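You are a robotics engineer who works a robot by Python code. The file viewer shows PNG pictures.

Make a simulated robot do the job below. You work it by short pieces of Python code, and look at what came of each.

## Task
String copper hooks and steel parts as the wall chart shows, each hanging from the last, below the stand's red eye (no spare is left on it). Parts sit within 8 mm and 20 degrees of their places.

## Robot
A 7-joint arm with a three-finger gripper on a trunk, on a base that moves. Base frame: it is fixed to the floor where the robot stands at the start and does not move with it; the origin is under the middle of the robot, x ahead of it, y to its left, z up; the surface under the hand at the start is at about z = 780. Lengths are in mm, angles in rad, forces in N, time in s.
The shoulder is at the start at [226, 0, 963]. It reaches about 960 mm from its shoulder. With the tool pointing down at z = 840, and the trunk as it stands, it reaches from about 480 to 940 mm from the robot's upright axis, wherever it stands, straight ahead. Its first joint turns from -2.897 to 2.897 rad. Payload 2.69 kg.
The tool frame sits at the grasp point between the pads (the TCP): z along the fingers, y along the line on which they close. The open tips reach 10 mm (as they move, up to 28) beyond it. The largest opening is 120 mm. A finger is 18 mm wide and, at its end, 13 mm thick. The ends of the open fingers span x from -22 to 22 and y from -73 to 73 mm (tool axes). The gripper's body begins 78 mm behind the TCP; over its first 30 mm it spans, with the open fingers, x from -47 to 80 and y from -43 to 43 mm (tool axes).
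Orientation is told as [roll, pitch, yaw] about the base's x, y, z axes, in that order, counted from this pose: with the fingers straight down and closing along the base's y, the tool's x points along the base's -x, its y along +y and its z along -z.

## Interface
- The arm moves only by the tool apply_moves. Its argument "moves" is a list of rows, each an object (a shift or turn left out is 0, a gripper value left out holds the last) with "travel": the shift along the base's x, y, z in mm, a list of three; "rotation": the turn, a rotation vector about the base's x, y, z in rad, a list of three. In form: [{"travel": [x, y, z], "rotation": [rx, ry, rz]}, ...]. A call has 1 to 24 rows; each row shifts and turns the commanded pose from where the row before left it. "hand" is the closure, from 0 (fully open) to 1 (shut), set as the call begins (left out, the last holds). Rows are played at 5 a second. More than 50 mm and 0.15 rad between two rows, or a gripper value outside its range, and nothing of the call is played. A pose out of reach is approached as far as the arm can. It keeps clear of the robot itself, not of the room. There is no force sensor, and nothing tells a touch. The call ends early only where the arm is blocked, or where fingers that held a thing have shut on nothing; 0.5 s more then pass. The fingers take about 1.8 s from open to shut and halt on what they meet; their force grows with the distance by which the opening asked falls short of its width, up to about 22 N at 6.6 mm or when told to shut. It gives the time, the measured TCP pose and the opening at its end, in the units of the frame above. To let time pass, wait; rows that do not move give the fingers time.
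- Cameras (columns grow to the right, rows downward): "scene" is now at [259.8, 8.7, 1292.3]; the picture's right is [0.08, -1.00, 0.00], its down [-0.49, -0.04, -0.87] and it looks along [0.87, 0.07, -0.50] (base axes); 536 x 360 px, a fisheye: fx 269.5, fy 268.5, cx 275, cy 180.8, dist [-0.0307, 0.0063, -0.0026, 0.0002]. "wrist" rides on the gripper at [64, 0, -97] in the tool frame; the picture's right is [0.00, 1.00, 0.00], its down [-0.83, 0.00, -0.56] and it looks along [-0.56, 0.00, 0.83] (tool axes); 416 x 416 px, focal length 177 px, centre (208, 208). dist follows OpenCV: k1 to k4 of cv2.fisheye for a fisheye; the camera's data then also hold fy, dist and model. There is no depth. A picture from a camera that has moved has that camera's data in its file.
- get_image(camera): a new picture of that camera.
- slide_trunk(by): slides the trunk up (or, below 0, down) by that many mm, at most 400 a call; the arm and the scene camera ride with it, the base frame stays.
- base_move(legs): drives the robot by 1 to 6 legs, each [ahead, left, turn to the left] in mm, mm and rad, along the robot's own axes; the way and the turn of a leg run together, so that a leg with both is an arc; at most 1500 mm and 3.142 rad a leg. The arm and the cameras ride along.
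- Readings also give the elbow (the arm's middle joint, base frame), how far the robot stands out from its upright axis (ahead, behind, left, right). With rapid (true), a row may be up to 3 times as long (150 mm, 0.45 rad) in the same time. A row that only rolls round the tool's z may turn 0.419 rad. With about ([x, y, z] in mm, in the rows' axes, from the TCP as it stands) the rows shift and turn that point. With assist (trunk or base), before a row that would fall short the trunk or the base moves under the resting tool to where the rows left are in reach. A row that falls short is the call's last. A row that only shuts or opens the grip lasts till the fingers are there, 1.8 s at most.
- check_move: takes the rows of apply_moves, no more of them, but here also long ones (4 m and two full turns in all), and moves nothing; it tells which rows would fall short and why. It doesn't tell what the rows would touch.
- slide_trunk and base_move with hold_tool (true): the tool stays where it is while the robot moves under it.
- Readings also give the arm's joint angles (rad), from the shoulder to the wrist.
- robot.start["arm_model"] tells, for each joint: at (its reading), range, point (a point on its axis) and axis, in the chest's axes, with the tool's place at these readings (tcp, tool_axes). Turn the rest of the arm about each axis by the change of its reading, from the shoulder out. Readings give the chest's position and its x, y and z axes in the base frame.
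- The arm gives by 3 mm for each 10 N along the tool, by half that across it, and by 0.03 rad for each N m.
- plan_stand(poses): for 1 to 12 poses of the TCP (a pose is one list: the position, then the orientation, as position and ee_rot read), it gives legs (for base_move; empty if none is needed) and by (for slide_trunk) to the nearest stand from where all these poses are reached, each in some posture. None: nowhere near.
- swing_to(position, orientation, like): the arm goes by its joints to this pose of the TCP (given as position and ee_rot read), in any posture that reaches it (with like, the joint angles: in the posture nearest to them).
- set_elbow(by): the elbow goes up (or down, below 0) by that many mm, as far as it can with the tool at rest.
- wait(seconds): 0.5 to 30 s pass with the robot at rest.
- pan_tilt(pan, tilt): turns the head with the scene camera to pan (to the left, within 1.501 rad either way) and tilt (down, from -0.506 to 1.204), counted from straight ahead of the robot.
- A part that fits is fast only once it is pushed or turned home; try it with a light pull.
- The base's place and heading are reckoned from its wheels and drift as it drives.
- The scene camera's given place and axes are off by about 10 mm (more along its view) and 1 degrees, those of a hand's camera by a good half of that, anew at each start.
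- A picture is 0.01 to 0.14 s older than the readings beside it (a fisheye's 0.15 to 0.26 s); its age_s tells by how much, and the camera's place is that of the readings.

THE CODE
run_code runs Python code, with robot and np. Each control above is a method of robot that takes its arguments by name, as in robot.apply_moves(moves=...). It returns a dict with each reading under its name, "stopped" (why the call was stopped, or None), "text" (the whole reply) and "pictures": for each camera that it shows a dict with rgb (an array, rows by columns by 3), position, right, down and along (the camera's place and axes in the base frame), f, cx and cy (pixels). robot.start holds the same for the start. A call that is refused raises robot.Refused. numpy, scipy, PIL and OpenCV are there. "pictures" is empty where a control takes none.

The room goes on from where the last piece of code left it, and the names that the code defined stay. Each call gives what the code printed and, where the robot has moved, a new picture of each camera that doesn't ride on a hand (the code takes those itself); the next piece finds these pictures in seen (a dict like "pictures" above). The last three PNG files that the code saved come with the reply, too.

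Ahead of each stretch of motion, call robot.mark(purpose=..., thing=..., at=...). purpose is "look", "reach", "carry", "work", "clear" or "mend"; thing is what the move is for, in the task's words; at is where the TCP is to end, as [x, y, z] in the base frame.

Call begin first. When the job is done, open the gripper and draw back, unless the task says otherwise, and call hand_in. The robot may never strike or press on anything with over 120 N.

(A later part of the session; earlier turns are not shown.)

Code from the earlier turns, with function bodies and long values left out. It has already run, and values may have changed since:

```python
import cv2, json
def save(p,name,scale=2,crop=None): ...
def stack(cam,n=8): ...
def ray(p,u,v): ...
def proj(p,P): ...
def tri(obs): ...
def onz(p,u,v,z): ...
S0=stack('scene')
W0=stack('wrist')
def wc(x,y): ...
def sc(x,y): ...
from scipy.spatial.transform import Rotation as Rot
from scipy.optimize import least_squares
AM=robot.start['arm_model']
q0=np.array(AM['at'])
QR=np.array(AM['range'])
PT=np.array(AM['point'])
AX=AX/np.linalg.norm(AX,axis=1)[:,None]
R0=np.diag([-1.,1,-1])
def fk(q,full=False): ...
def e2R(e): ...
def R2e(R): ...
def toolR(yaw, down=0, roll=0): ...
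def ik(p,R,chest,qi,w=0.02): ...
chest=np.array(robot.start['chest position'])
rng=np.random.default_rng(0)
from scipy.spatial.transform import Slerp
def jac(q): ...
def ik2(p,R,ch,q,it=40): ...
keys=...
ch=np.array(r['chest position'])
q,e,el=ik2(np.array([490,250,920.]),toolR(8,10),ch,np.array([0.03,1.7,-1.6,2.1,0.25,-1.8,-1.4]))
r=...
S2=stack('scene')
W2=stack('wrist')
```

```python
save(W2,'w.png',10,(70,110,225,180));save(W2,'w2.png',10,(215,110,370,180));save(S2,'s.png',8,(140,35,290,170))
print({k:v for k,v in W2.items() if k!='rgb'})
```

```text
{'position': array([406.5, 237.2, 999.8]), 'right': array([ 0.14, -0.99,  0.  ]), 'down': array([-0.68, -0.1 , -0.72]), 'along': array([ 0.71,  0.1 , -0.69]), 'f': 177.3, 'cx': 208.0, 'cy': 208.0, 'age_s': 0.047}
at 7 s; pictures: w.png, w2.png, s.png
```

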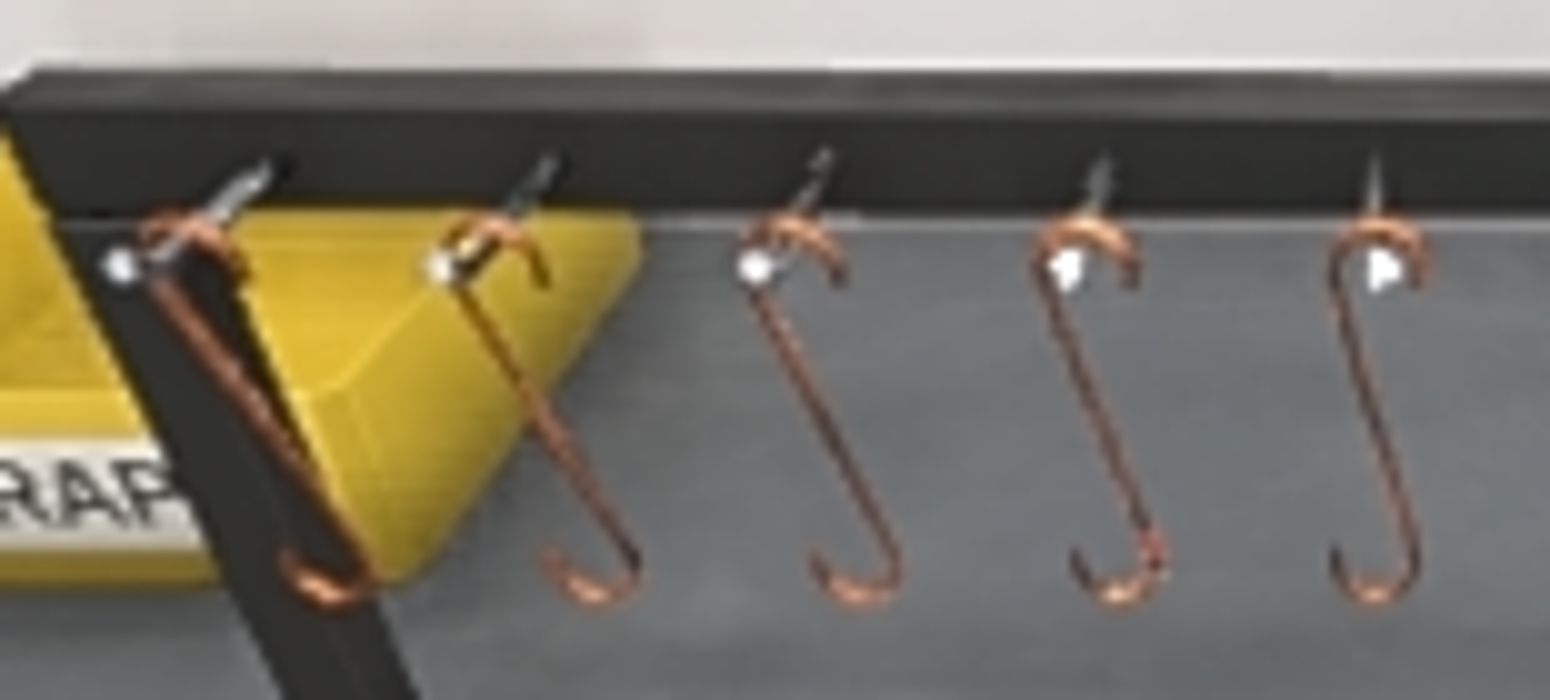

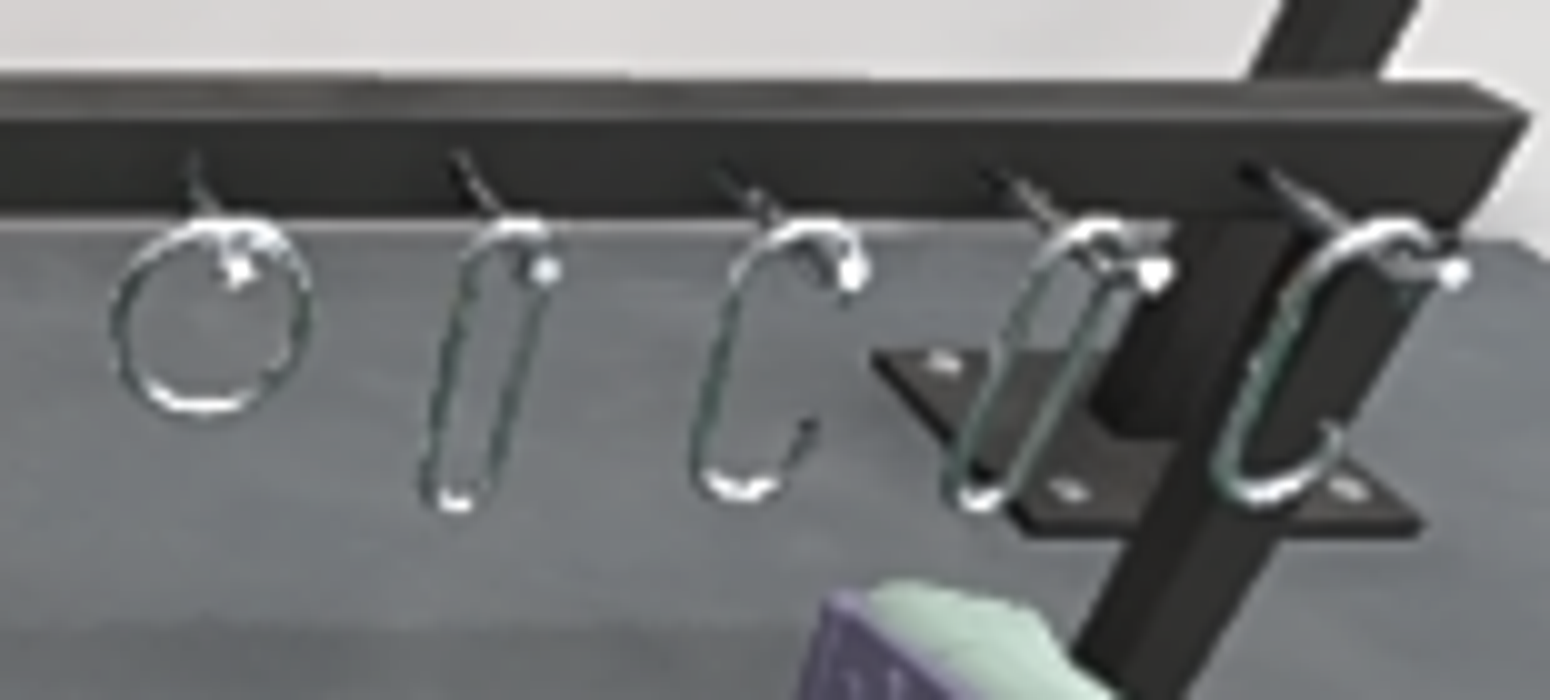

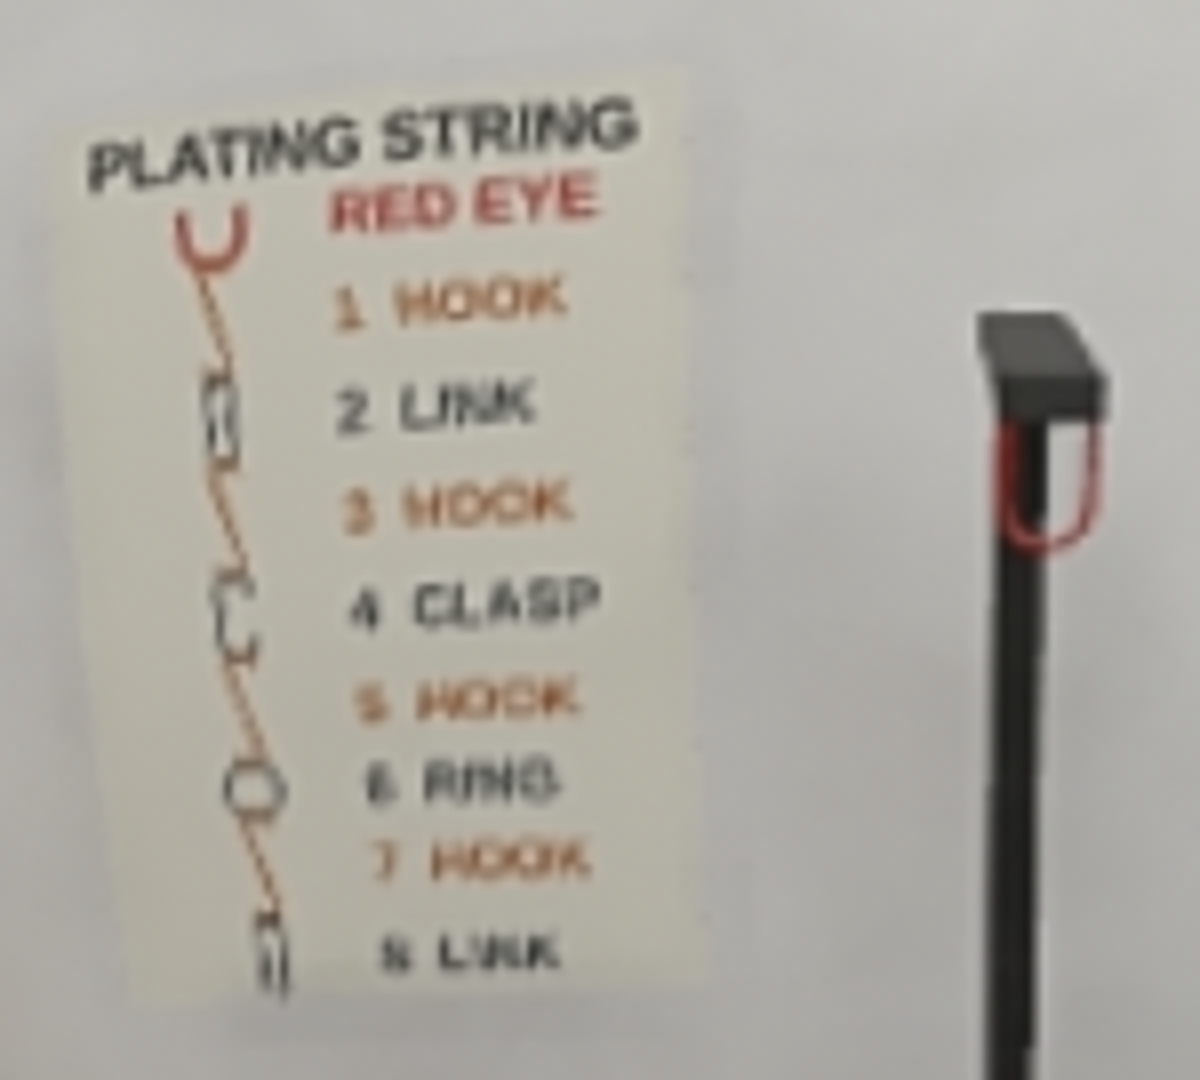

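```python
def a_(x,y): return (W2,70+x/10-.5,110+y/10-.5)
def b_(x,y): return (W2,215+x/10-.5,110+y/10-.5)
YAW=8.0
F=np.array([np.cos(np.radians(YAW)),np.sin(np.radians(YAW)),0]);Lf=np.array([-F[1],F[0],0]);U=np.array([0,0,1.])
MF=np.array([F,Lf,U])
def loc(P): return np.array(P)@MF.T
def wor(P): return np.array(P)@MF
for n,a,b in [('h1t',(823,311),a_(1378,228)),('h1b',(815,152),a_(1376,598)),('h2t',(1000,294),a_(1085,228)),('h2b',(965,133),a_(1118,598)),('h3t',(1177,273),a_(790,228)),('h3b',(1125,117),a_(858,598)),('h3knob',(1187,225),a_(757,267)),('h1root',(835,385),a_(1376,160)),('ringt',(648,335),b_(225,228)),('ringb',(660,252),b_(203,408)),('l2knob',(126,345),b_(1155,272)),('l2b',(205,268),b_(978,502))]:
    X,e=tri([wc(*a),b]);print(n,X,loc(X),round(e[0],1))
def rect(p,org,ex,ey,xr,yr,s=10):
    xs=np.arange(xr[0],xr[1],1/s);ys=np.arange(yr[1],yr[0],-1/s)
    X,Y=np.meshgrid(xs,ys);P=np.array(org)+X.reshape(-1,1)*ex+Y.reshape(-1,1)*ey
    uv=proj(p,P).astype(np.float32)
    im=cv2.remap(p['rgb'].astype(np.float32),uv[:,0].reshape(X.shape),uv[:,1].reshape(X.shape),cv2.INTER_CUBIC).clip(0,255).astype(np.uint8)
    ov=im.copy()
    for x in range(int(np.ceil(xr[0]/10))*10,int(xr[1]),10):
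        c=int((x-xr[0])*s);cv2.line(ov,(c,0),(c,im.shape[0]),(0,255,255),1);cv2.putText(im,str(x),(c+2,12),0,.45,(0,0,255),1);cv2.putText(ov,str(x),(c+2,12),0,.45,(0,0,255),1)
    for y in range(int(np.ceil(yr[0]/10))*10,int(yr[1]),10):
        c=int((yr[1]-y)*s);cv2.line(ov,(0,c),(im.shape[1],c),(0,255,255),1);cv2.putText(im,str(y),(2,c-2),0,.45,(0,0,255),1);cv2.putText(ov,str(y),(2,c-2),0,.45,(0,0,255),1)
    return cv2.addWeighted(im,.7,ov,.3,0)
X,e=tri([wc(823,311),a_(1378,228)])
save(rect(W2,F*loc(X)[0],-Lf,U,(-220,-40),(860,945),8),'r.png',1)
print('eye',tri([(S0,140+1127/6-.5,30+577/6-.5),(S2,140+1047/8-.5,35+549/8-.5)]))
print('ring scene',tri([sc(652,280),(S2,494/3-.5,612/3-.5)]))
```

```text
h1t [607.5  265.22 923.37] [638.49 178.09 923.37] 1.2
h1b [603.65 265.06 878.01] [634.67 178.47 878.01] 1.0
h2t [603.51 298.8  922.85] [639.22 211.9  922.85] 0.5
h2b [597.78 297.8  878.61] [633.4  211.71 878.61] 0.8
h3t [597.81 331.69 923.06] [638.16 245.27 923.06] 0.1
h3b [594.52 332.27 877.34] [634.97 246.29 877.34] 0.0
h3knob [585.34 330.67 923.62] [625.66 245.99 923.62] 0.2
h1root [628.48 268.43 923.47] [659.72 178.35 923.47] 1.3
ringt [614.95 231.35 922.61] [641.17 143.51 922.61] 2.0
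ringb [611.29 232.07 902.56] [637.64 144.73 902.56] 1.5
l2knob [618.91 127.91 922.34] [630.69  40.53 922.34] 3.4
l2b [629.57 129.58 888.66] [641.48  40.7  888.66] 4.3
eye (array([ 708.86,  -44.43, 1149.02]), [np.float64(1.4836599775610708), np.float64(1.4836599775611423)])
ring scene (array([635.73, 240.7 , 896.54]), [np.float64(1.8021278953822042), np.float64(1.8021278953821824)])
at 7 s; pictures: r.png
```

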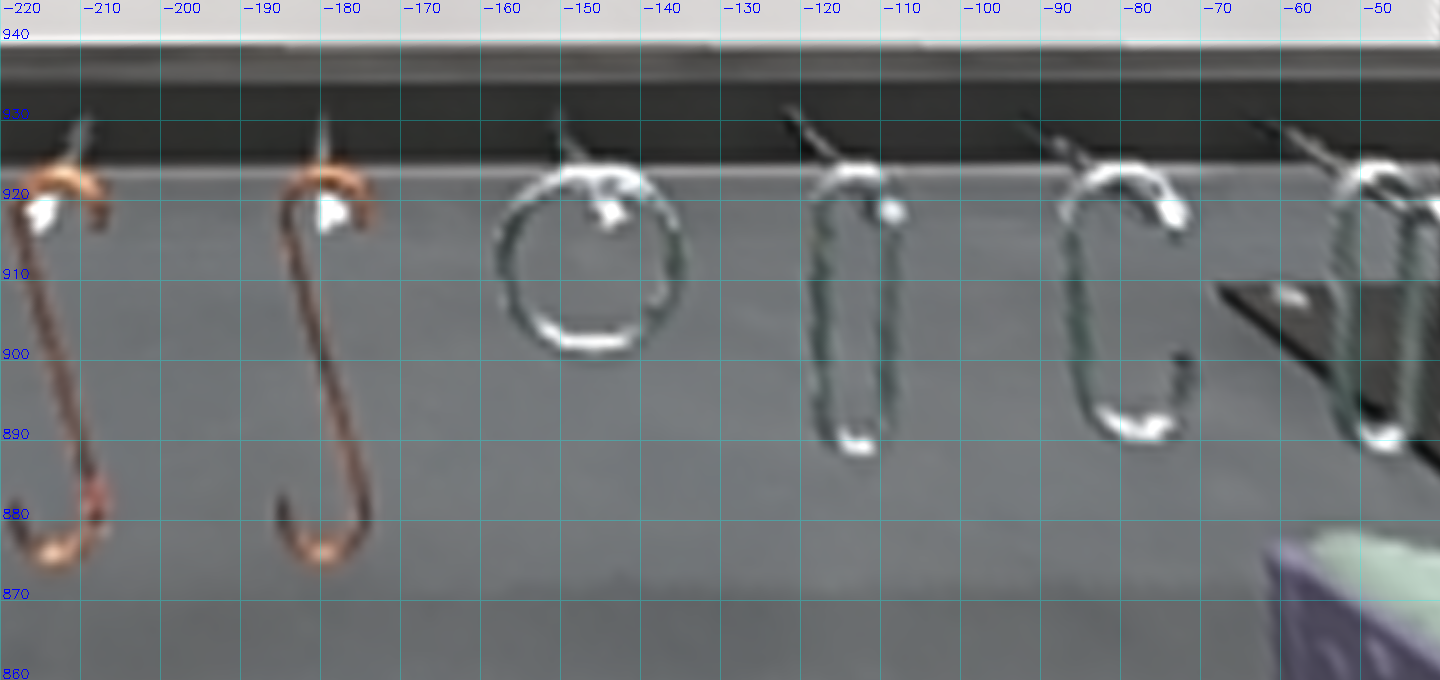

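```python
def onF(p,u,v,f):
    o,d=ray(p,u,v);return o+d*(f-o@F)/(d@F)
for n,u,v in [('post top L',177,305),('post R',220,335),('post R low',283,455),('post L low',262,468)]: print(n,loc(onF(W2,u/2.5-.5,v/2.5-.5,659.7)))
for n,u,v in [('filter spout',205,665),('filter FR',170,720),('filter BR',197,685)]: print(n,onz(S2,u/3,v/3,785))
keys=[('pre5',[535,457,885],toolR(-47)),('h5',[577,412,885],toolR(-47)),('h2',[590,313,885],toolR(-47)),('ringpre',[550,222,912],toolR(8)),('l2',[610,125,900],toolR(8)),('top',[686,-48,1115],toolR(8)),('low',[686,-48,865],toolR(8)),('lowpre',[610,-58,880],toolR(8))]
def swivel(q):
    P=fk(q,True)[2];a=P[5]-P[1];a/=np.linalg.norm(a);e=P[3]-P[1];e-=a*(e@a)
    rt=np.cross(a,U);rt/=np.linalg.norm(rt);up=np.cross(rt,a);return np.degrees(np.arctan2(e@up,e@rt))
for sx,sy in [(63,100),(0,150),(-40,200),(-80,240)]:
    c=np.array([sx-100,sy,961.]);print('shoulder',sx,sy)
    for n,p,R in keys:
        sw=[]
        for k in range(40):
            q,e,el=ik2(np.array(p,float),R,c,np.array([0.3,1.5,-1.5,1.6,0.2,-1.4,-1.4])+rng.normal(0,[.6,.5,.8,.3,.7,.2,.7]),25)
            if e<1e-3 and q[5]<0 and abs(q[4])<2.2: sw.append(int(round(swivel(q)/10)*10))
        print('  ',n,sorted(set(sw)))
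```

```text
post top L [659.7  343.16 927.17]
post R [659.7  329.19 913.07]
post R low [659.7  324.46 840.36]
post L low [659.7  341.36 830.36]
filter spout [612.68 697.61 785.  ]
filter FR [510.36 673.04 785.  ]
filter BR [575.82 679.69 785.  ]
shoulder 63 100
   pre5 []
   h5 []
   h2 [-120, -70, 60]
   ringpre [-80, -40, -30, -20, -10, 0, 10, 20, 30, 40]
   l2 [-70, -60, -20, -10, 0, 10, 20, 30, 40]
   top [-70, -60, -40, -30, -20, -10, 0, 10, 20, 30]
   low [-50, -30, -20, -10, 0, 10, 20, 30, 40, 50]
   lowpre [-50, -40, -30, -20, -10, 0, 10, 20, 30, 40, 50]
shoulder 0 150
   pre5 [60]
   h5 [-110, 60]
   h2 [-70, -50, 60]
   ringpre [-130, -80, -70, -60, -50, -40, -30, -20, -10, 0, 10, 20, 30, 40]
   l2 [-150, -100, -70, -50, -40, -30, -20, -10, 0, 10, 20, 30, 40, 50]
   top [-50, -40, -30, -20, -10, 0, 10, 20, 30]
   low [-80, -40, -30, -20, -10, 0, 10, 20, 30, 40, 50, 60]
   lowpre [-90, -40, -30, -20, -10, 0, 10, 20, 30, 50]
shoulder -40 200
   pre5 [-60, 50]
   h5 [-80, -50, 40, 50, 60]
   h2 [-70, -50, -40, 40, 50, 60]
   ringpre [-130, -60, -50, -40, -30, -20, -10, 0, 10, 20, 30, 40]
   l2 [-60, -50, -40, -30, -20, -10, 0, 10, 20, 30, 40]
   top [-20, -10, 0, 10, 20]
   low [-20, -10, 0, 10, 20, 30, 40, 50, 60]
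   lowpre [-30, -20, -10, 0, 20, 40, 50, 60]
shoulder -80 240
   pre5 [-50, 60]
   h5 [-60, -50, -40, -30, 30, 40, 60]
   h2 [-50, -40, -30, -20, -10, 20, 30, 40]
   ringpre [-60, -50, -30, -20, -10, 0, 10, 20, 40]
   l2 [-180, -60, -50, -40, -30, -20, -10, 0, 10, 20, 40, 50]
   top [40]
   low [10, 20, 30, 40, 50, 60]
   lowpre [-150, 0, 10, 20, 30, 40, 60]
at 7 s; pictures: none, as the robot has not moved
```

```python
def zoom(p,crop,s=12,pts=None,curves=None,grid=10,gain=1):
    a=(p['rgb'][crop[1]:crop[3],crop[0]:crop[2]]*gain).astype(np.float32)
    im=cv2.resize(a,None,fx=s,fy=s,interpolation=cv2.INTER_CUBIC).clip(0,255).astype(np.uint8)
    T=lambda uv:(np.atleast_2d(uv)-crop[:2]+.5)*s-.5
    if grid:
        for u in range(-(-crop[0]//grid)*grid,crop[2],grid):
            x=int(T([u,0])[0,0]);cv2.putText(im,str(u),(x-12,12),0,.42,(255,255,0),1)
            for v in range(-(-crop[1]//grid)*grid,crop[3],grid):
                y=int(T([0,v])[0,1]);cv2.drawMarker(im,(x,y),(255,255,0),cv2.MARKER_CROSS,5,1)
        for v in range(-(-crop[1]//grid)*grid,crop[3],grid): cv2.putText(im,str(v),(0,int(T([0,v])[0,1])+4),0,.42,(255,255,0),1)
    if pts is not None:
        for x,y in T(pts): cv2.circle(im,(int(round(x)),int(round(y))),3,(255,0,0),-1)
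    for i,c in enumerate(curves or []):
        cv2.polylines(im,[np.round(T(c)*16).astype(np.int32)],False,[(0,255,0),(0,255,255),(255,0,255)][i%3],1,cv2.LINE_AA,4)
    return im
save(zoom(W2,(75,175,145,260),11,gain=1.4),'a.png',1);save(zoom(W2,(275,160,365,275),9,gain=1.4),'b.png',1)
```

```text
at 7 s; pictures: a.png, b.png
```

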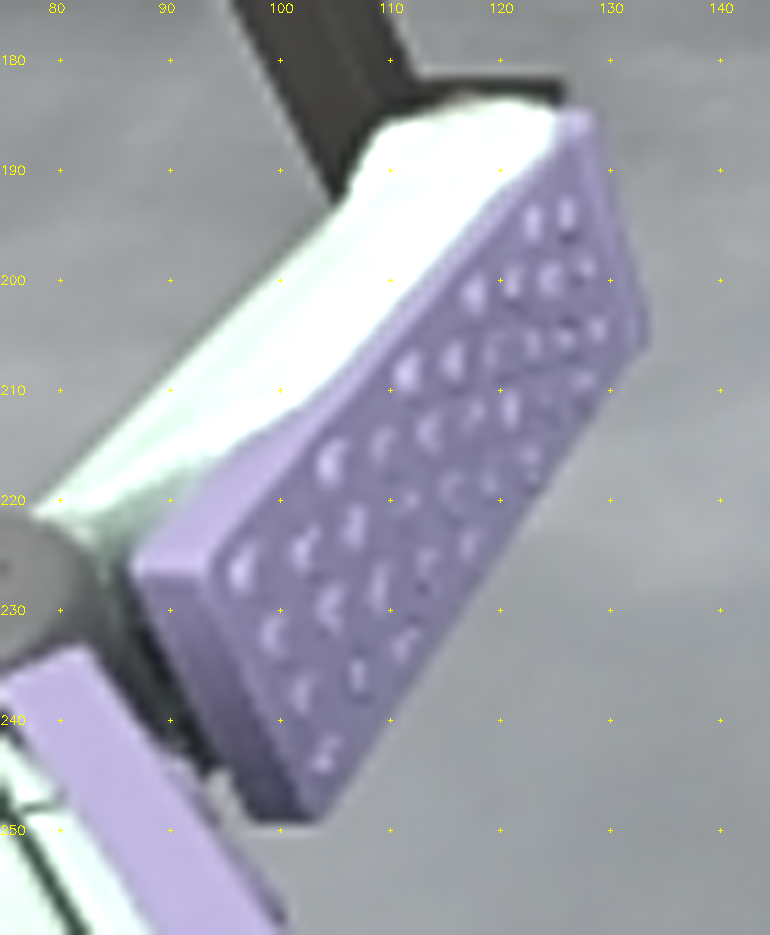

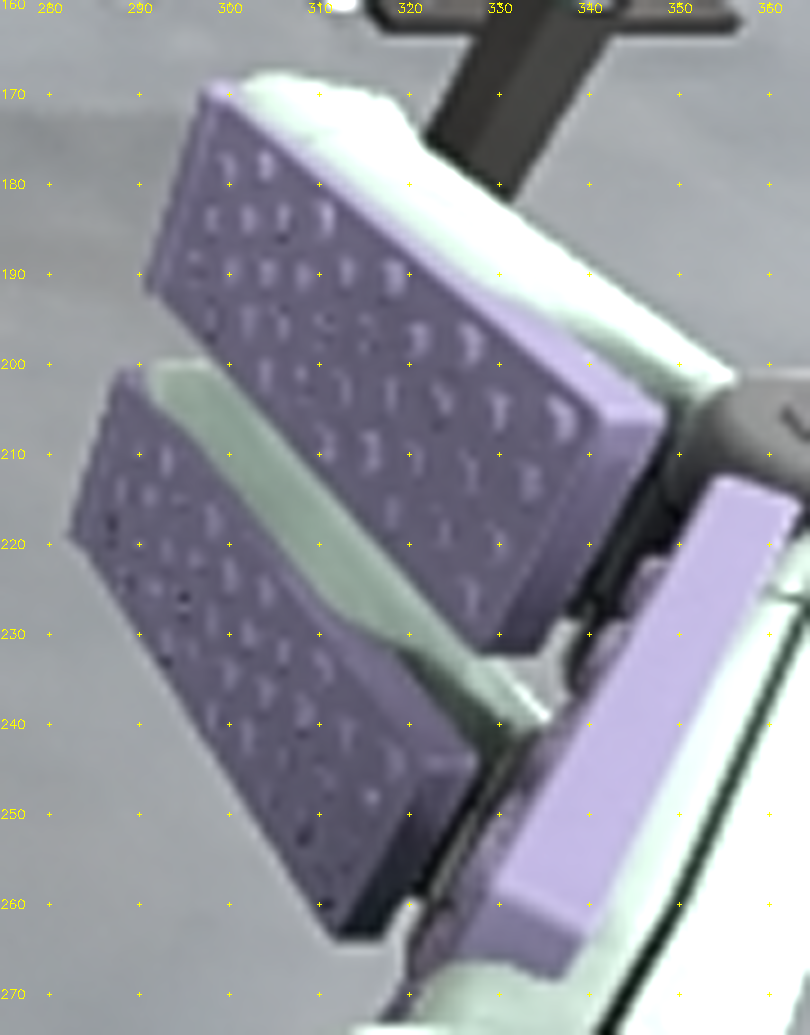

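```python
padobs=np.array([(128.5,184.5),(133.8,205),(93.5,226.5),(103.7,249.3),(297,168.7),(290.3,191.5),(341.3,206.3),(327.5,232.3),(287.2,200.7),(282,219.3),(322,244),(311.5,264)])
CN=np.array([64,0,-97.]);an=np.arctan2(.5563,.831)
print(np.degrees(an),np.degrees(np.arcsin(-W2['along'][2])))
RCN=np.array([[0,1,0],[-np.cos(an),0,-np.sin(an)],[-np.sin(an),0,np.cos(an)]]).T # cam axes in tool
def camtool(c):
    R=RCN@Rot.from_rotvec(c[3:6]).as_matrix()
    return dict(position=CN+c[:3],right=R[:,0],down=R[:,1],along=R[:,2],f=177.3,cx=207.5,cy=207.5)
def pads(zr,hw,xc,zf=10,g=60):
    P=[]
    for x,y in [(0,-g),(xc,g),(-xc,g)]:
        P+=[(x+hw,y,zf),(x-hw,y,zf),(x+hw,y,zr),(x-hw,y,zr)]
    return np.array(P,float)
def res(x):
    return np.r_[((proj(camtool(x),pads(*x[6:10]))-padobs)/.4).ravel(),x[:3]/6,x[3:6]/.01,(x[7]-9)/.5,(x[7]+x[8]-22)/.5,(x[9]-10)/.5]
r=least_squares(res,np.r_[np.zeros(6),-28,9,13,10]);print(r.x[:3],np.degrees(r.x[3:6]),r.x[6:],r.fun[:24]*.4)
sd=np.sqrt(np.diag(np.linalg.inv(r.jac.T@r.jac)));print(sd[:3],np.degrees(sd[3:6]),sd[6:])
CAL=r.x[:6].copy()
def toolpose(p):
    Rc=np.array([p['right'],p['down'],p['along']]).T;u,_,vt=np.linalg.svd(Rc);Rc=u@vt
    Rt=Rc@RCN.T;return np.array(p['position'])-Rt@CN,Rt
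def fix(p,c=None,d=None):
    c=CAL if c is None else c
    t,Rt=toolpose(p);k=camtool(c)
    if d is not None: t=t+d[:3];Rt=Rot.from_rotvec(d[3:6]).as_matrix()@Rt
    return dict(rgb=p['rgb'],position=t+Rt@k['position'],right=Rt@k['right'],down=Rt@k['down'],along=Rt@k['along'],f=177.3,cx=207.5,cy=207.5)
W0f,W2f=fix(W0),fix(W2)
for n,a,b in [('h1t',(823,311),a_(1378,228)),('h1b',(815,152),a_(1376,598)),('h2t',(1000,294),a_(1085,228)),('h2b',(965,133),a_(1118,598)),('h3t',(1177,273),a_(790,228)),('h3b',(1125,117),a_(858,598)),('h3knob',(1187,225),a_(757,267)),('h1root',(835,385),a_(1376,160)),('ringt',(648,335),b_(225,228)),('ringb',(660,252),b_(203,408)),('l2knob',(126,345),b_(1155,272)),('l2b',(205,268),b_(978,502))]:
    X,e=tri([(W0f,)+wc(*a)[1:],(W2f,)+b[1:]]);print(n,X,loc(X),round(e[0],1))
```

```text
33.79971374187573 43.796572809750295
[  0.95  -4.91 -10.8 ] [ 1.05  1.1  -0.22] [-37.45   8.48  12.67  10.07] [-0.29  0.24 -0.61 -0.38  0.3  -0.59  0.35  0.75  0.03  0.66  0.26 -0.52
 -0.32 -0.85 -0.09  0.48  0.48 -0.12  0.39 -1.07 -0.35  0.37 -0.04  0.86]
[0.32 0.58 0.63] [0.2  0.23 0.07] [0.56 0.08 0.1  0.5 ]
h1t [610.46 266.44 924.84] [641.6  178.88 924.84] 1.1
h1b [606.5  266.27 876.95] [637.66 179.27 876.95] 0.1
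h2t [606.64 301.81 923.84] [642.74 214.45 923.84] 0.6
h2b [600.79 300.81 876.96] [636.81 214.27 876.96] 0.0
h3t [601.21 336.75 923.45] [642.22 249.8  923.45] 0.4
h3b [597.33 337.13 875.44] [638.43 250.72 875.44] 0.8
h3knob [588.51 335.91 923.64] [629.54 250.73 923.64] 0.2
h1root [630.91 269.63 925.88] [662.29 179.2  925.88] 0.8
ringt [617.55 230.94 924.69] [643.68 142.75 924.69] 1.3
ringb [613.96 231.66 903.43] [640.22 143.96 903.43] 0.5
l2knob [619.44 124.18 926.06] [630.69  36.77 926.06] 0.7
l2b [630.74 125.78 890.88] [642.11  36.77 890.88] 1.3
at 7 s; pictures: none, as the robot has not moved
```

```python
def iksw(p,R,c,sw,qi):
    def f(q):
        a,b,J,P=jac(q);ax=P[5]-P[1];ax=ax/np.linalg.norm(ax);e=P[3]-P[1];rt=np.cross(ax,U);rt/=np.linalg.norm(rt);up=np.cross(rt,ax)
        d=(np.arctan2(e@up,e@rt)-np.radians(sw)+np.pi)%(2*np.pi)-np.pi
        return np.r_[(a+c-p)/300,Rot.from_matrix(b@R.T).as_rotvec(),d*.5]
    r=least_squares(f,qi,method='lm');return r.x,np.linalg.norm(r.fun)
keys=[('pre5',[525,440,885],toolR(-50)),('h5',[579,424,885],toolR(-50)),('h2',[593,318,885],toolR(-47)),('h2out',[545,325,895],toolR(-47)),('ringpre',[550,222,912],toolR(8)),('l2',[610,125,900],toolR(8)),('top',[690,-48,1115],toolR(8)),('low',[690,-48,865],toolR(8)),('lowpre',[610,-58,880],toolR(8))]
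for sx,sy in [(0,200)]:
    c=np.array([sx-100,sy,961.])
    for n,p,R in keys:
        q=np.array([0.,1.4,-1.5,1.6,0.1,-1.4,-1.5])
        for sw in [0,-20,-40,-60,-75,-90,-105,-120,-135,-150]:
            q,e=iksw(np.array(p,float),R,c,sw,q)
            if sw in(0,-40,-60,-90,-120,-150):print(n,sw,q,round(e,3),round(min((q-QR[:,0]).min(),(QR[:,1]-q).min()),2))
```

```text
pre5 0 [-0.07  1.47 -1.66  1.53  0.03 -2.48 -1.41] 0.0 -0.47
pre5 -40 [-0.16  1.   -1.12  1.53 -0.94 -2.26 -2.04] 0.0 -0.26
pre5 -60 [-0.34  0.81 -0.76  1.53 -1.26 -2.05 -2.17] 0.0 -0.04
pre5 -90 [-0.84  0.67 -0.    1.53 -1.66 -1.69 -2.21] 0.0 0.32
pre5 -120 [-1.35  0.81  0.76  1.53 -2.04 -1.34 -2.11] 0.0 0.67
pre5 -150 [-1.58  1.11  1.27  1.53 -2.52 -1.07 -1.86] 0.0 0.34
h5 0 [-0.05  1.47 -1.65  1.41  0.01 -2.34 -1.44] 0.0 -0.33
h5 -40 [-0.14  1.03 -1.08  1.41 -0.86 -2.15 -1.96] 0.0 -0.14
h5 -60 [-0.31  0.86 -0.72  1.41 -1.19 -1.95 -2.09] 0.0 0.05
h5 -90 [-0.76  0.74 -0.    1.41 -1.6  -1.62 -2.15] 0.0 0.39
h5 -120 [-1.2   0.86  0.72  1.41 -2.01 -1.29 -2.07] 0.0 0.72
h5 -150 [-1.43  1.14  1.24  1.41 -2.51 -1.03 -1.84] 0.0 0.35
h2 0 [ 0.27  1.48 -1.68  1.71 -0.03 -2.27 -1.45] 0.0 -0.26
h2 -40 [ 0.19  0.96 -1.18  1.71 -0.82 -2.04 -2.02] 0.0 -0.04
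h2 -60 [ 0.    0.74 -0.83  1.71 -1.11 -1.83 -2.18] 0.0 0.18
h2 -90 [-0.59  0.57 -0.    1.71 -1.47 -1.45 -2.29] 0.0 0.56
h2 -120 [-1.19  0.74  0.83  1.71 -1.82 -1.06 -2.26] 0.0 0.75
h2 -150 [-1.42  1.08  1.32  1.71 -2.33 -0.71 -2.01] 0.0 0.53
h2out 0 [ 0.27  1.49 -1.68  1.85 -0.02 -2.4  -1.45] 0.0 -0.4
h2out -40 [ 0.2   0.94 -1.22  1.85 -0.89 -2.15 -2.11] 0.0 -0.14
h2out -60 [ 0.01  0.7  -0.88  1.85 -1.17 -1.91 -2.27] 0.0 0.1
h2out -90 [-0.66  0.51 -0.    1.85 -1.51 -1.51 -2.36] 0.0 0.5
h2out -120 [-1.33  0.7   0.88  1.85 -1.84 -1.09 -2.32] 0.0 0.68
h2out -150 [-1.56  1.07  1.35  1.85 -2.32 -0.73 -2.06] 0.0 0.54
ringpre 0 [ 1.25  1.52 -1.71  2.42 -0.18 -1.04 -1.51] 0.0 0.15
ringpre -40 [ 1.26  0.87 -1.46  2.42 -0.01 -0.98 -2.28] 0.0 0.15
ringpre -60 [ 1.15  0.55 -1.26  2.42  0.09 -0.99 -2.67] 0.0 0.15
ringpre -90 [ 0.03  0.21 -0.    2.42  0.2  -1.06 -3.24] 0.0 -0.24
ringpre -120 [-1.09  0.55  1.26  2.42  0.25 -1.17 -3.77] 0.0 -0.77
ringpre -150 [-1.21  1.03  1.53  2.42  0.23 -1.29 -4.27] 0.0 -1.27
l2 0 [ 1.37  1.5  -1.71  2.18 -0.23 -0.68 -1.46] 0.0 0.39
l2 -40 [ 1.35  0.88 -1.36  2.18  0.24 -0.68 -2.46] 0.0 0.39
l2 -60 [ 1.19  0.59 -1.09  2.18  0.41 -0.79 -2.9 ] 0.0 0.1
l2 -90 [ 0.28  0.33  0.    2.18  0.5  -1.   -3.43] 0.0 -0.43
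l2 -120 [-0.64  0.59  1.09  2.18  0.47 -1.22 -3.89] 0.0 -0.89
l2 -150 [-0.82  1.04  1.46  2.18  0.34 -1.4  -4.33] 0.0 -1.33
top 0 [ 1.36  1.77 -1.37  1.58  1.23 -0.23 -2.61] 0.0 0.39
top -40 [ 1.15  1.32 -0.86  1.58  1.12 -0.69 -3.04] 0.0 -0.03
top -60 [ 0.95  1.16 -0.55  1.58  0.99 -0.9  -3.21] 0.0 -0.2
top -90 [ 0.55  1.06  0.    1.58  0.76 -1.19 -3.48] 0.0 -0.48
top -120 [ 0.15  1.16  0.55  1.58  0.47 -1.4  -3.79] 0.0 -0.79
top -150 [-0.12  1.42  1.    1.58  0.13 -1.51 -4.15] 0.0 -1.14
low 0 [ 1.37  1.45 -1.7   1.63 -0.86 -0.18 -0.83] 0.0 0.71
low -40 [ 1.31  0.95 -1.19  1.63  1.09 -0.35 -3.29] 0.0 -0.29
low -60 [ 1.12  0.74 -0.82  1.63  1.09 -0.58 -3.56] 0.0 -0.55
low -90 [ 0.55  0.58  0.    1.63  0.95 -0.9  -3.85] 0.0 -0.85
low -120 [-0.02  0.74  0.82  1.63  0.73 -1.19 -4.14] 0.0 -1.14
low -150 [-0.25  1.07  1.33  1.63  0.46 -1.4  -4.47] 0.0 -1.47
lowpre 0 [ 1.6   1.47 -1.71  1.88 -0.72 -0.18 -0.98] 0.0 0.69
lowpre -40 [ 1.55  0.91 -1.26  1.88  1.1  -0.43 -3.26] 0.0 -0.25
lowpre -60 [ 1.37  0.66 -0.93  1.88  1.1  -0.68 -3.5 ] 0.0 -0.5
lowpre -90 [ 0.66  0.46  0.    1.88  0.97 -1.04 -3.78] 0.0 -0.78
lowpre -120 [-0.06  0.66  0.93  1.88  0.76 -1.37 -4.07] 0.0 -1.07
lowpre -150 [-0.28  1.05  1.39  1.88  0.48 -1.62 -4.41] 0.0 -1.41
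at 7 s; pictures: none, as the robot has not moved
```

```python
def trace(qa,qb,c,n=11):
    pa=fk(qa)[0];pb=fk(qb)[0]
    for s_ in np.linspace(0,1,n):
        p,R,J,P=jac(qa+(qb-qa)*s_);t=np.clip((p-pa)@(pb-pa)/((pb-pa)@(pb-pa)),0,1)
        print('%.1f'%s_,(p+c).round(),'dev',round(np.linalg.norm(p-pa-t*(pb-pa))),'z',R[:,2],'wrist',(P[5]+c).round(),'elbow',(P[3]+c).round())
qn=np.array([0.066, 1.669, -1.621, 2.21, 0.283, -1.97, -1.386])
print('first swing');trace(q0,qn,ch,6)
c=np.array([-100,190,961.])
for sw in(-150,-120):
    qb,e=iksw(np.array([515,440,890.]),toolR(-50),c,sw,np.array([-1.58,1.11,1.27,1.53,.62,1.07,1.28]));print(qb,e)
    trace(qn,qb,c)
for n,p,R in keys:
    q,e=iksw(np.array(p,float),R,c,-165,np.array([-1.2,1.3,1.4,1.7,.2,1. if n in('pre5','h5','h2','h2out') else -1.3,1.6]));print(n,q,round(e,3),fk(q,True)[2][3]+c)
```

```text
first swing
0.0 [ 332.  134. 1001.] dev 0 z [ 0.  0. -1.] wrist [ 332.  134. 1236.] elbow [ 388. -196. 1100.]
0.2 [ 219.  280. 1012.] dev 184 z [-0.48  0.5  -0.72] wrist [ 331.  162. 1182.] elbow [ 399. -179. 1081.]
0.4 [ 198.  382. 1097.] dev 297 z [-0.53  0.84 -0.12] wrist [ 323.  184. 1126.] elbow [ 408. -161. 1060.]
0.6 [ 304.  429. 1129.] dev 310 z [-0.02  0.97  0.25] wrist [ 308.  201. 1070.] elbow [ 415. -143. 1040.]
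0.8 [ 439.  389. 1044.] dev 192 z [0.65 0.75 0.12] wrist [ 286.  212. 1016.] elbow [ 420. -124. 1019.]
1.0 [489. 248. 922.] dev 0 z [ 0.97  0.14 -0.17] wrist [259. 216. 963.] elbow [ 422. -105.  997.]
[-1.6   1.12  1.27  1.53  0.61  1.09  1.28] 9.046447473630855e-16
0.0 [426. 555. 920.] dev 0 z [ 0.97  0.14 -0.17] wrist [197. 523. 961.] elbow [360. 201. 995.]
0.1 [ 344.  690. 1016.] dev 185 z [ 0.8   0.58 -0.16] wrist [ 155.  555. 1054.] elbow [354. 260. 985.]
0.2 [ 243.  759. 1148.] dev 357 z [0.49 0.87 0.02] wrist [ 128.  554. 1144.] elbow [339. 314. 975.]
0.3 [ 165.  752. 1294.] dev 497 z [0.17 0.93 0.32] wrist [ 125.  532. 1219.] elbow [317. 363. 963.]
0.4 [ 143.  683. 1422.] dev 590 z [-0.04  0.76  0.65] wrist [ 152.  503. 1270.] elbow [289. 407. 949.]
0.5 [ 190.  585. 1500.] dev 627 z [-0.06  0.44  0.9 ] wrist [ 204.  482. 1289.] elbow [255. 444. 932.]
0.6 [ 294.  495. 1505.] dev 603 z [0.11 0.06 0.99] wrist [ 269.  479. 1271.] elbow [217. 476. 913.]
0.7 [ 418.  438. 1427.] dev 521 z [ 0.37 -0.26  0.89] wrist [ 330.  498. 1217.] elbow [173. 500. 891.]
0.8 [ 516.  421. 1279.] dev 384 z [ 0.6  -0.49  0.63] wrist [ 373.  536. 1130.] elbow [126. 516. 867.]
0.9 [ 553.  430. 1087.] dev 201 z [ 0.71 -0.64  0.29] wrist [ 386.  581. 1018.] elbow [ 76. 523. 841.]
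1.0 [515. 440. 890.] dev 0 z [ 0.64 -0.77  0.  ] wrist [364. 620. 890.] elbow [ 25. 520. 814.]
[-1.37  0.82  0.75  1.53  1.08  1.36  1.03] 1.8126285435613014e-15
0.0 [426. 555. 920.] dev 0 z [ 0.97  0.14 -0.17] wrist [197. 523. 961.] elbow [360. 201. 995.]
0.1 [351. 689. 970.] dev 162 z [ 0.78  0.57 -0.25] wrist [ 166.  555. 1030.] elbow [356. 252. 972.]
0.2 [ 253.  774. 1060.] dev 312 z [ 0.44  0.88 -0.15] wrist [ 149.  567. 1096.] elbow [344. 300. 949.]
0.3 [ 170.  798. 1177.] dev 437 z [0.09 0.99 0.11] wrist [ 150.  565. 1152.] elbow [326. 344. 926.]
0.4 [ 134.  764. 1297.] dev 521 z [-0.16  0.87  0.46] wrist [ 171.  558. 1189.] elbow [301. 382. 901.]
0.5 [ 163.  693. 1387.] dev 554 z [-0.19  0.59  0.79] wrist [ 208.  554. 1203.] elbow [271. 414. 875.]
0.6 [ 251.  612. 1418.] dev 532 z [-0.01  0.23  0.97] wrist [ 254.  558. 1189.] elbow [236. 440. 848.]
0.7 [ 367.  544. 1372.] dev 456 z [ 0.29 -0.11  0.95] wrist [ 300.  571. 1148.] elbow [199. 457. 820.]
0.8 [ 472.  498. 1250.] dev 338 z [ 0.57 -0.39  0.72] wrist [ 337.  590. 1081.] elbow [159. 467. 791.]
0.9 [ 527.  467. 1077.] dev 183 z [ 0.71 -0.6   0.36] wrist [359. 609. 992.] elbow [119. 467. 761.]
1.0 [515. 440. 890.] dev 0 z [ 0.64 -0.77  0.  ] wrist [364. 620. 890.] elbow [ 81. 459. 733.]
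pre5 [-1.61  1.3   1.47  1.5   0.33  1.01  1.48] 0.0 [ 21.78 538.55 866.68]
h5 [-1.46  1.31  1.45  1.38  0.33  0.98  1.49] 0.0 [ 73.38 532.65 871.17]
h2 [-1.46  1.28  1.5   1.69  0.42  0.62  1.41] 0.0 [ 73.7  529.51 860.19]
h2out [-1.6   1.28  1.52  1.82  0.44  0.63  1.36] 0.0 [ 26.5  536.5  860.51]
ringpre [-1.24  1.27  1.63  2.42  0.19 -1.31  1.76] 0.0 [146.26 502.93 853.56]
l2 [-0.86  1.27  1.59  2.18  0.24 -1.45  1.73] 0.0 [250.18 427.89 852.93]
top [-0.23  1.59  1.19  1.6  -0.05 -1.52  1.95] 0.0 [357.77 239.99 979.99]
low [-0.31  1.26  1.53  1.65  0.3  -1.47  1.64] 0.0 [337.52 260.57 851.64]
lowpre [-0.33  1.26  1.56  1.9   0.31 -1.69  1.68] 0.0 [335.81 267.58 851.11]
at 7 s; pictures: none, as the robot has not moved
```

```python
qb,e=iksw(np.array([500,425,900.]),toolR(-50),c,-155,np.array([-1.58,1.11,1.27,1.53,.62,1.07,1.28]));print(qb)
def cost(qm):
    out=[]
    for qa_,qb_ in[(qn,qm),(qm,qb)]:
        pa=jac(qa_)[0];pb=jac(qb_)[0]
        for s_ in np.linspace(0,1,9):
            p,R,J,P=jac(qa_+(qb_-qa_)*s_);t=np.clip((p-pa)@(pb-pa)/((pb-pa)@(pb-pa)),0,1)
            d=np.linalg.norm(p-pa-t*(pb-pa))
            out+=[max(0,d-150)/10,max(0,min(pa[2],pb[2])-p[2]-15)/5,max(0,loc(p+c)[0]-556)/5]
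        out+=list((qb_-qa_)*.5)+list((pb-pa)/200)
    return np.array(out)
rr=least_squares(cost,np.array([-.75,.5,0,2.1,.3,-.8,0]),bounds=(QR[:,0]+.15,QR[:,1]-.2));qm=rr.x;print(qm)
trace(qn,qm,c,6);trace(qm,qb,c,6)
robot.mark(purpose='look',thing='free floor on the left of the robot',at=[490,250,920])
r=robot.pan_tilt(pan=1.1,tilt=0.55)
```

```text
[-1.67  1.18  1.34  1.63  0.53  1.02  1.3 ]
[-0.75  0.36 -0.11  2.16 -1.66 -0.23 -0.04]
0.0 [426. 555. 920.] dev 0 z [ 0.97  0.14 -0.17] wrist [197. 523. 961.] elbow [360. 201. 995.]
0.2 [ 345.  680. 1041.] dev 133 z [0.81 0.58 0.1 ] wrist [ 155.  543. 1018.] elbow [352. 259. 911.]
0.4 [ 310.  672. 1169.] dev 152 z [0.66 0.57 0.49] wrist [ 155.  539. 1054.] elbow [317. 306. 830.]
0.6 [ 329.  603. 1221.] dev 139 z [0.61 0.33 0.73] wrist [ 187.  527. 1050.] elbow [260. 333. 754.]
0.8 [ 359.  553. 1191.] dev 93 z [0.55 0.17 0.82] wrist [230. 513. 999.] elbow [189. 333. 688.]
1.0 [ 382.  557. 1101.] dev 0 z [0.51 0.29 0.81] wrist [263. 489. 909.] elbow [115. 303. 637.]
0.0 [ 382.  557. 1101.] dev 0 z [0.51 0.29 0.81] wrist [263. 489. 909.] elbow [115. 303. 637.]
0.2 [ 406.  573. 1149.] dev 57 z [0.42 0.33 0.84] wrist [307. 495. 951.] elbow [130. 356. 667.]
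0.4 [ 419.  541. 1197.] dev 104 z [0.32 0.18 0.93] wrist [344. 500. 977.] elbow [125. 411. 703.]
0.6 [ 448.  468. 1196.] dev 146 z [ 0.33 -0.19  0.92] wrist [370. 514. 978.] elbow [100. 461. 743.]
0.8 [ 495.  406. 1097.] dev 139 z [ 0.5  -0.6   0.62] wrist [377. 547. 950.] elbow [ 58. 501. 786.]
1.0 [500. 425. 900.] dev 0 z [ 0.64 -0.77  0.  ] wrist [349. 605. 900.] elbow [  2. 527. 831.]
at 9 s; pictures: scene
```

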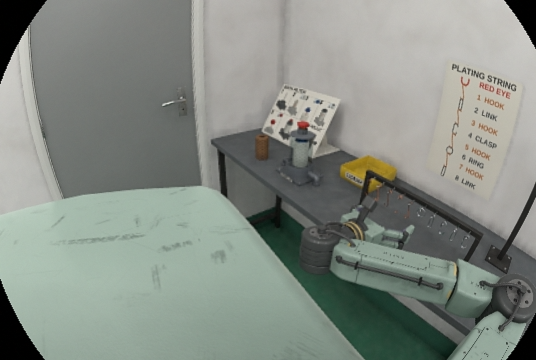

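```python
S3=seen['scene']
print('filter',tri([(S2,97/3,535/3),(S3,303,125)]),tri([(S2,207/3,668/3),(S3,317,179)]))
robot.mark(purpose='reach',thing='first copper hook',at=[495,415,895])
robot.pan_tilt(pan=-0.15,tilt=0.45)
r=robot.base_move(legs=[[-62,306,0]]);print(r['text'])
if not r['stopped']:
    ch=np.array(r['chest position'])
    p,R=fk(qm)
    r=robot.swing_to(position=list(p+ch),orientation=list(R2e(R)),like=list(qm));print(r['text'])
```

```text
filter (array([549.44, 740.37, 979.76]), [np.float64(18.955665240874644), np.float64(18.955665240874236)]) (array([587.94, 679.04, 776.59]), [np.float64(20.249430680593306), np.float64(20.24943068059317)])
t: 14.1
position: [425.5, 553.4, 919.2]
ee_rot: [-0.006, 1.394, -3.004]
grip_width: 119.9
joint angles: [0.066, 1.669, -1.62, 2.208, 0.283, -1.969, -1.386]
elbow: [359.6, 195.6, 993.6]
trunk travel left (down, up): [-538.0, 75.0]
robot x, y, heading: [-224.0, 186.9, 0.006]
stands out: [677.0, 306.0, 440.0, 306.0]
chest position: [-99.6, 185.4, 960.7]
chest axes: [[1.0, 0.0051, -0.0002], [-0.0051, 1.0, 0.0], [0.0002, 0.0, 1.0]]
head pan, tilt: [-0.15, 0.449]
t: 16.7
position: [383.3, 551.7, 1100.1]
ee_rot: [-2.523, -0.065, 2.183]
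grip_width: 119.9
joint angles: [0.225, 1.62, -1.747, 2.162, -1.014, -1.628, 0.333]
elbow: [359.8, 143.5, 971.7]
trunk travel left (down, up): [-538.0, 75.0]
robot x, y, heading: [-224.1, 187.2, 0.006]
stands out: [674.0, 306.0, 421.0, 306.0]
chest position: [-100.4, 186.6, 961.6]
chest axes: [[1.0, 0.0052, 0.0], [-0.0052, 1.0, 0.0], [0.0, 0.0, 1.0]]
head pan, tilt: [-0.15, 0.449]
at 17 s; pictures: scene
```

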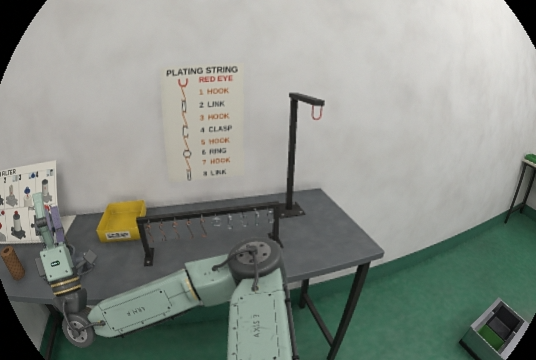

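```python
S4=stack('scene');W4=stack('wrist',2)
def cur():
    return toolpose(robot.get_image(camera='wrist')['pictures']['wrist'])
def longrows(ps,start=None):
    p,R=start or cur();rows=[]
    for a,B in ps:
        a=np.array(a,float);rows.append(dict(travel=list(a-p),rotation=list(Rot.from_matrix(B@R.T).as_rotvec())));p,R=a,B
    return rows
print(cur()[0],fk(qm)[0]+ch)
cyc=[([495,415,895],toolR(-48)),([579,424,885],toolR(-48)),([530,424,895],toolR(-48)),([600,-60,1115],toolR(8)),([690,-48,1115],toolR(8)),([600,-60,1115],toolR(8)),([540,115,900],toolR(8)),([610,125,900],toolR(8)),([540,115,900],toolR(8)),([600,-60,870],toolR(8)),([690,-48,870],toolR(8)),([560,-60,890],toolR(8)),([530,330,885],toolR(-48)),([593,318,885],toolR(-48))]
r=robot.check_move(moves=longrows(cyc));print({k:v for k,v in r.items() if k!='pictures'})
r=robot.plan_stand(poses=[list(map(float,a))+list(R2e(B)) for a,B in cyc[:12]]);print(r['text'])
```

```text
[ 383.13  552.93 1101.01] [ 382.18  552.19 1100.53]
{'stopped': None, 'text': 'every row is in reach', 'every row is in reach': ''}
solution.py:74: UserWarning: Gimbal lock detected. Setting third angle to zero since it is not possible to uniquely determine all angles.
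legs: []
by: 0.0
at 17 s; pictures: scene
```

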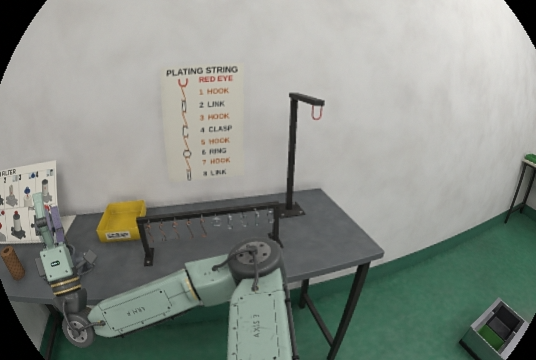

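```python
import warnings;warnings.filterwarnings('ignore')
CMD=[fk(qm)[0]+ch,fk(qm)[1]]
def mkrows(ps,vmax=40,wmax=0.12,start=None,ease=True,rnd=0.0):
    p,R=start or CMD
    Ps=[np.array(p,float)]+[np.array(a,float) for a,B in ps];Rs=[R]+[B for a,B in ps]
    Rs=Rot.from_matrix(np.array(Rs))
    d=[max(np.linalg.norm(Ps[i+1]-Ps[i])/(vmax[i] if np.ndim(vmax) else vmax),(Rs[i+1]*Rs[i].inv()).magnitude()/wmax,1e-3) for i in range(len(ps))]
    T=np.r_[0,np.cumsum(d)];n=max(1,int(np.ceil(T[-1]+(1.0 if ease and T[-1]>2 else 0))))
    w=np.ones(n)
    if ease and n>3: w[0]=w[-1]=.5
    ts=np.cumsum(w)/w.sum()*T[-1];ts[-1]=T[-1]
    sl=Slerp(T,Rs);Ps=np.array(Ps)
    pp=np.array([Ps[0]]+[[np.interp(t,T,Ps[:,k]) for k in range(3)] for t in ts]);RR=[Rs[0]]+[sl(t) for t in ts]
    if rnd: pp[1:-1]=pp[1:-1]*(1-rnd)+rnd*(pp[:-2]+pp[2:])/2
    return [dict(travel=[float(x) for x in pp[i+1]-pp[i]],rotation=[float(x) for x in (RR[i+1]*RR[i].inv()).as_rotvec()]) for i in range(n)]
LOG=[]
def go(ps,width=None,check=True,**kw):
    global CMD
    rows=mkrows(ps,**kw);assert len(rows)<=24,len(rows)
    if check:
        t=robot.check_move(moves=rows)['text']
        if t!='every row is in reach': print(t);raise RuntimeError('not in reach')
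    r=robot.apply_moves(moves=rows,**({} if width is None else dict(hand=float(1-width/120))))
    CMD=[np.array(ps[-1][0],float),ps[-1][1]]
    p,R=cur();LOG.append((CMD[0].copy(),CMD[1],p,R,r))
    print('n',len(rows),'t',r['t'],'stop',r['stopped'],'loc',loc(p),'err',loc(p-CMD[0]),'rot err',np.degrees(loc(Rot.from_matrix(R@CMD[1].T).as_rotvec())),'read err',loc(r['position']-CMD[0]),'grip',r['grip_width'],'q',r['joint angles'],'elbow',r['elbow'],'chest',r['chest position'])
    if r['stopped']: print(r['text']);raise RuntimeError('stopped')
    return r
RH=toolR(-48);H5=wor([640,320,888])
robot.mark(purpose='reach',thing='first copper hook',at=list(H5-19*RH[:,2]))
r=go([(np.array([480,480,990.]),toolR(-15,-12,-15)),(H5-85*RH[:,2]-5*F,RH)],width=17,rnd=.4)
print(r['text'],list(r['pictures']))
W5=stack('wrist');save(W5,'w.png',2.5)
```

```text
Traceback (most recent call last):
  File "code17", line 32, in <module>
    r=go([(np.array([480,480,990.]),toolR(-15,-12,-15)),(H5-85*RH[:,2]-5*F,RH)],width=17,rnd=.4)
  File "code17", line 20, in go
    rows=mkrows(ps,**kw);assert len(rows)<=24,len(rows)
                                ^^^^^^^^^^^^^
AssertionError: 28
at 17 s; pictures: none, as the robot has not moved
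```

```python
print(Rot.from_matrix(RH@CMD[1].T).magnitude(),CMD[1])
def mid(Ra,Rb,s): return Slerp([0,1],Rot.from_matrix(np.array([Ra,Rb])))(s).as_matrix()
ps=[(np.array([455,490,950.]),mid(CMD[1],RH,.75)),(H5-85*RH[:,2]-5*F,RH)]
p,R=CMD
for row in mkrows(ps,rnd=.4,wmax=.14):
    p=p+row['travel'];R=Rot.from_rotvec(row['rotation']).as_matrix()@R;print(p.round(),(p-235*R[:,2]).round(),R[:,2],R[:,0])
print(robot.check_move(moves=mkrows(ps,rnd=.4,wmax=.14))['text'])
```

```text
2.644322803694821 [[ 0.57  0.64  0.51]
 [-0.82  0.5   0.29]
 [-0.07 -0.58  0.81]]
[ 385.  550. 1094.] [258. 480. 910.] [0.54 0.3  0.79] [ 0.53 -0.84 -0.05]
[ 390.  546. 1085.] [245. 473. 914.] [0.62 0.31 0.72] [ 0.45 -0.89 -0.  ]
[ 395.  541. 1074.] [234. 468. 919.] [0.68 0.31 0.66] [ 0.37 -0.93  0.05]
[ 400.  537. 1064.] [224. 466. 925.] [0.75 0.3  0.59] [ 0.29 -0.95  0.12]
[ 405.  533. 1053.] [215. 467. 931.] [0.81 0.28 0.52] [ 0.21 -0.96  0.18]
[ 410.  528. 1042.] [208. 471. 937.] [0.86 0.24 0.45] [ 0.14 -0.96  0.26]
[ 415.  524. 1032.] [203. 477. 943.] [0.9  0.2  0.38] [ 0.07 -0.94  0.33]
[ 421.  519. 1021.] [200. 485. 949.] [0.94 0.15 0.31] [ 0.   -0.91  0.41]
[ 426.  515. 1011.] [198. 496. 954.] [0.97 0.08 0.24] [-0.05 -0.87  0.49]
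[ 431.  511. 1000.] [200. 508. 957.] [0.98 0.01 0.18] [-0.1  -0.82  0.57]
[436. 506. 990.] [203. 522. 960.] [ 0.99 -0.07  0.13] [-0.13 -0.75  0.65]
[441. 502. 979.] [209. 536. 961.] [ 0.99 -0.15  0.08] [-0.16 -0.68  0.72]
[446. 498. 968.] [218. 552. 960.] [ 0.97 -0.23  0.04] [-0.17 -0.6   0.78]
[452. 493. 958.] [229. 568. 957.] [ 0.95 -0.32  0.01] [-0.18 -0.51  0.84]
[460. 489. 946.] [245. 584. 951.] [ 0.92 -0.4  -0.02] [-0.17 -0.42  0.89]
[474. 484. 934.] [269. 599. 941.] [ 0.87 -0.49 -0.03] [-0.15 -0.33  0.93]
[489. 480. 921.] [296. 613. 929.] [ 0.82 -0.57 -0.03] [-0.12 -0.23  0.97]
[505. 475. 908.] [325. 626. 914.] [ 0.77 -0.64 -0.03] [-0.08 -0.14  0.99]
[518. 471. 896.] [353. 638. 899.] [ 0.7  -0.71 -0.01] [-0.03 -0.04  1.  ]
[527. 468. 888.] [370. 643. 888.] [ 0.67 -0.74  0.  ] [ 0. -0.  1.]
every row is in reach
at 17 s; pictures: scene
```

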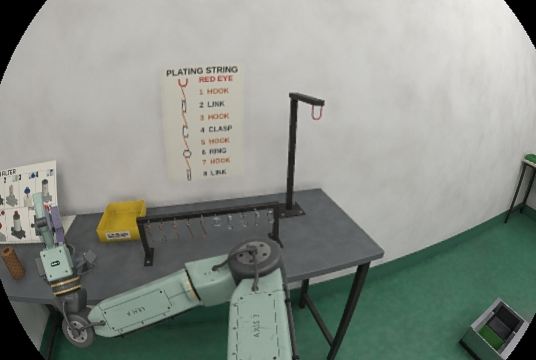

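```python
r=go(ps,width=17,rnd=.4,wmax=.14)
print(r['text'],list(r['pictures']))
W5=stack('wrist');S5=stack('scene',4);save(W5,'w.png',2.5)
```

```text
n 20 t 21.3 stop None loc [587.12 389.86 887.74] err [-0.35 -0.6  -0.26] rot err [-0.23  0.3  -0.2 ] read err [ 0.03  1.68 -0.7 ] grip 16.4 q [-0.473, 0.841, -0.66, 1.415, -1.285, -2.012, -2.131] elbow [248.6, 338.4, 744.1] chest [-99.1, 187.1, 960.9]
t: 21.3
position: [527.2, 470.1, 887.3]
ee_rot: [1.835, 1.569, -2.145]
grip_width: 16.4
joint angles: [-0.473, 0.841, -0.66, 1.415, -1.285, -2.012, -2.131]
elbow: [248.6, 338.4, 744.1]
joints allow a turn about the tool's z of: [5.061, -0.873]
trunk travel left (down, up): [-538.0, 75.0]
robot x, y, heading: [-224.1, 187.2, 0.006]
stands out: [788.0, 306.0, 516.0, 306.0]
chest position: [-99.1, 187.1, 960.9]
chest axes: [[1.0, 0.0052, 0.0], [-0.0052, 1.0, 0.0001], [0.0, -0.0001, 1.0]]
head pan, tilt: [-0.15, 0.449] []
at 21 s; pictures: scene, w.png
```

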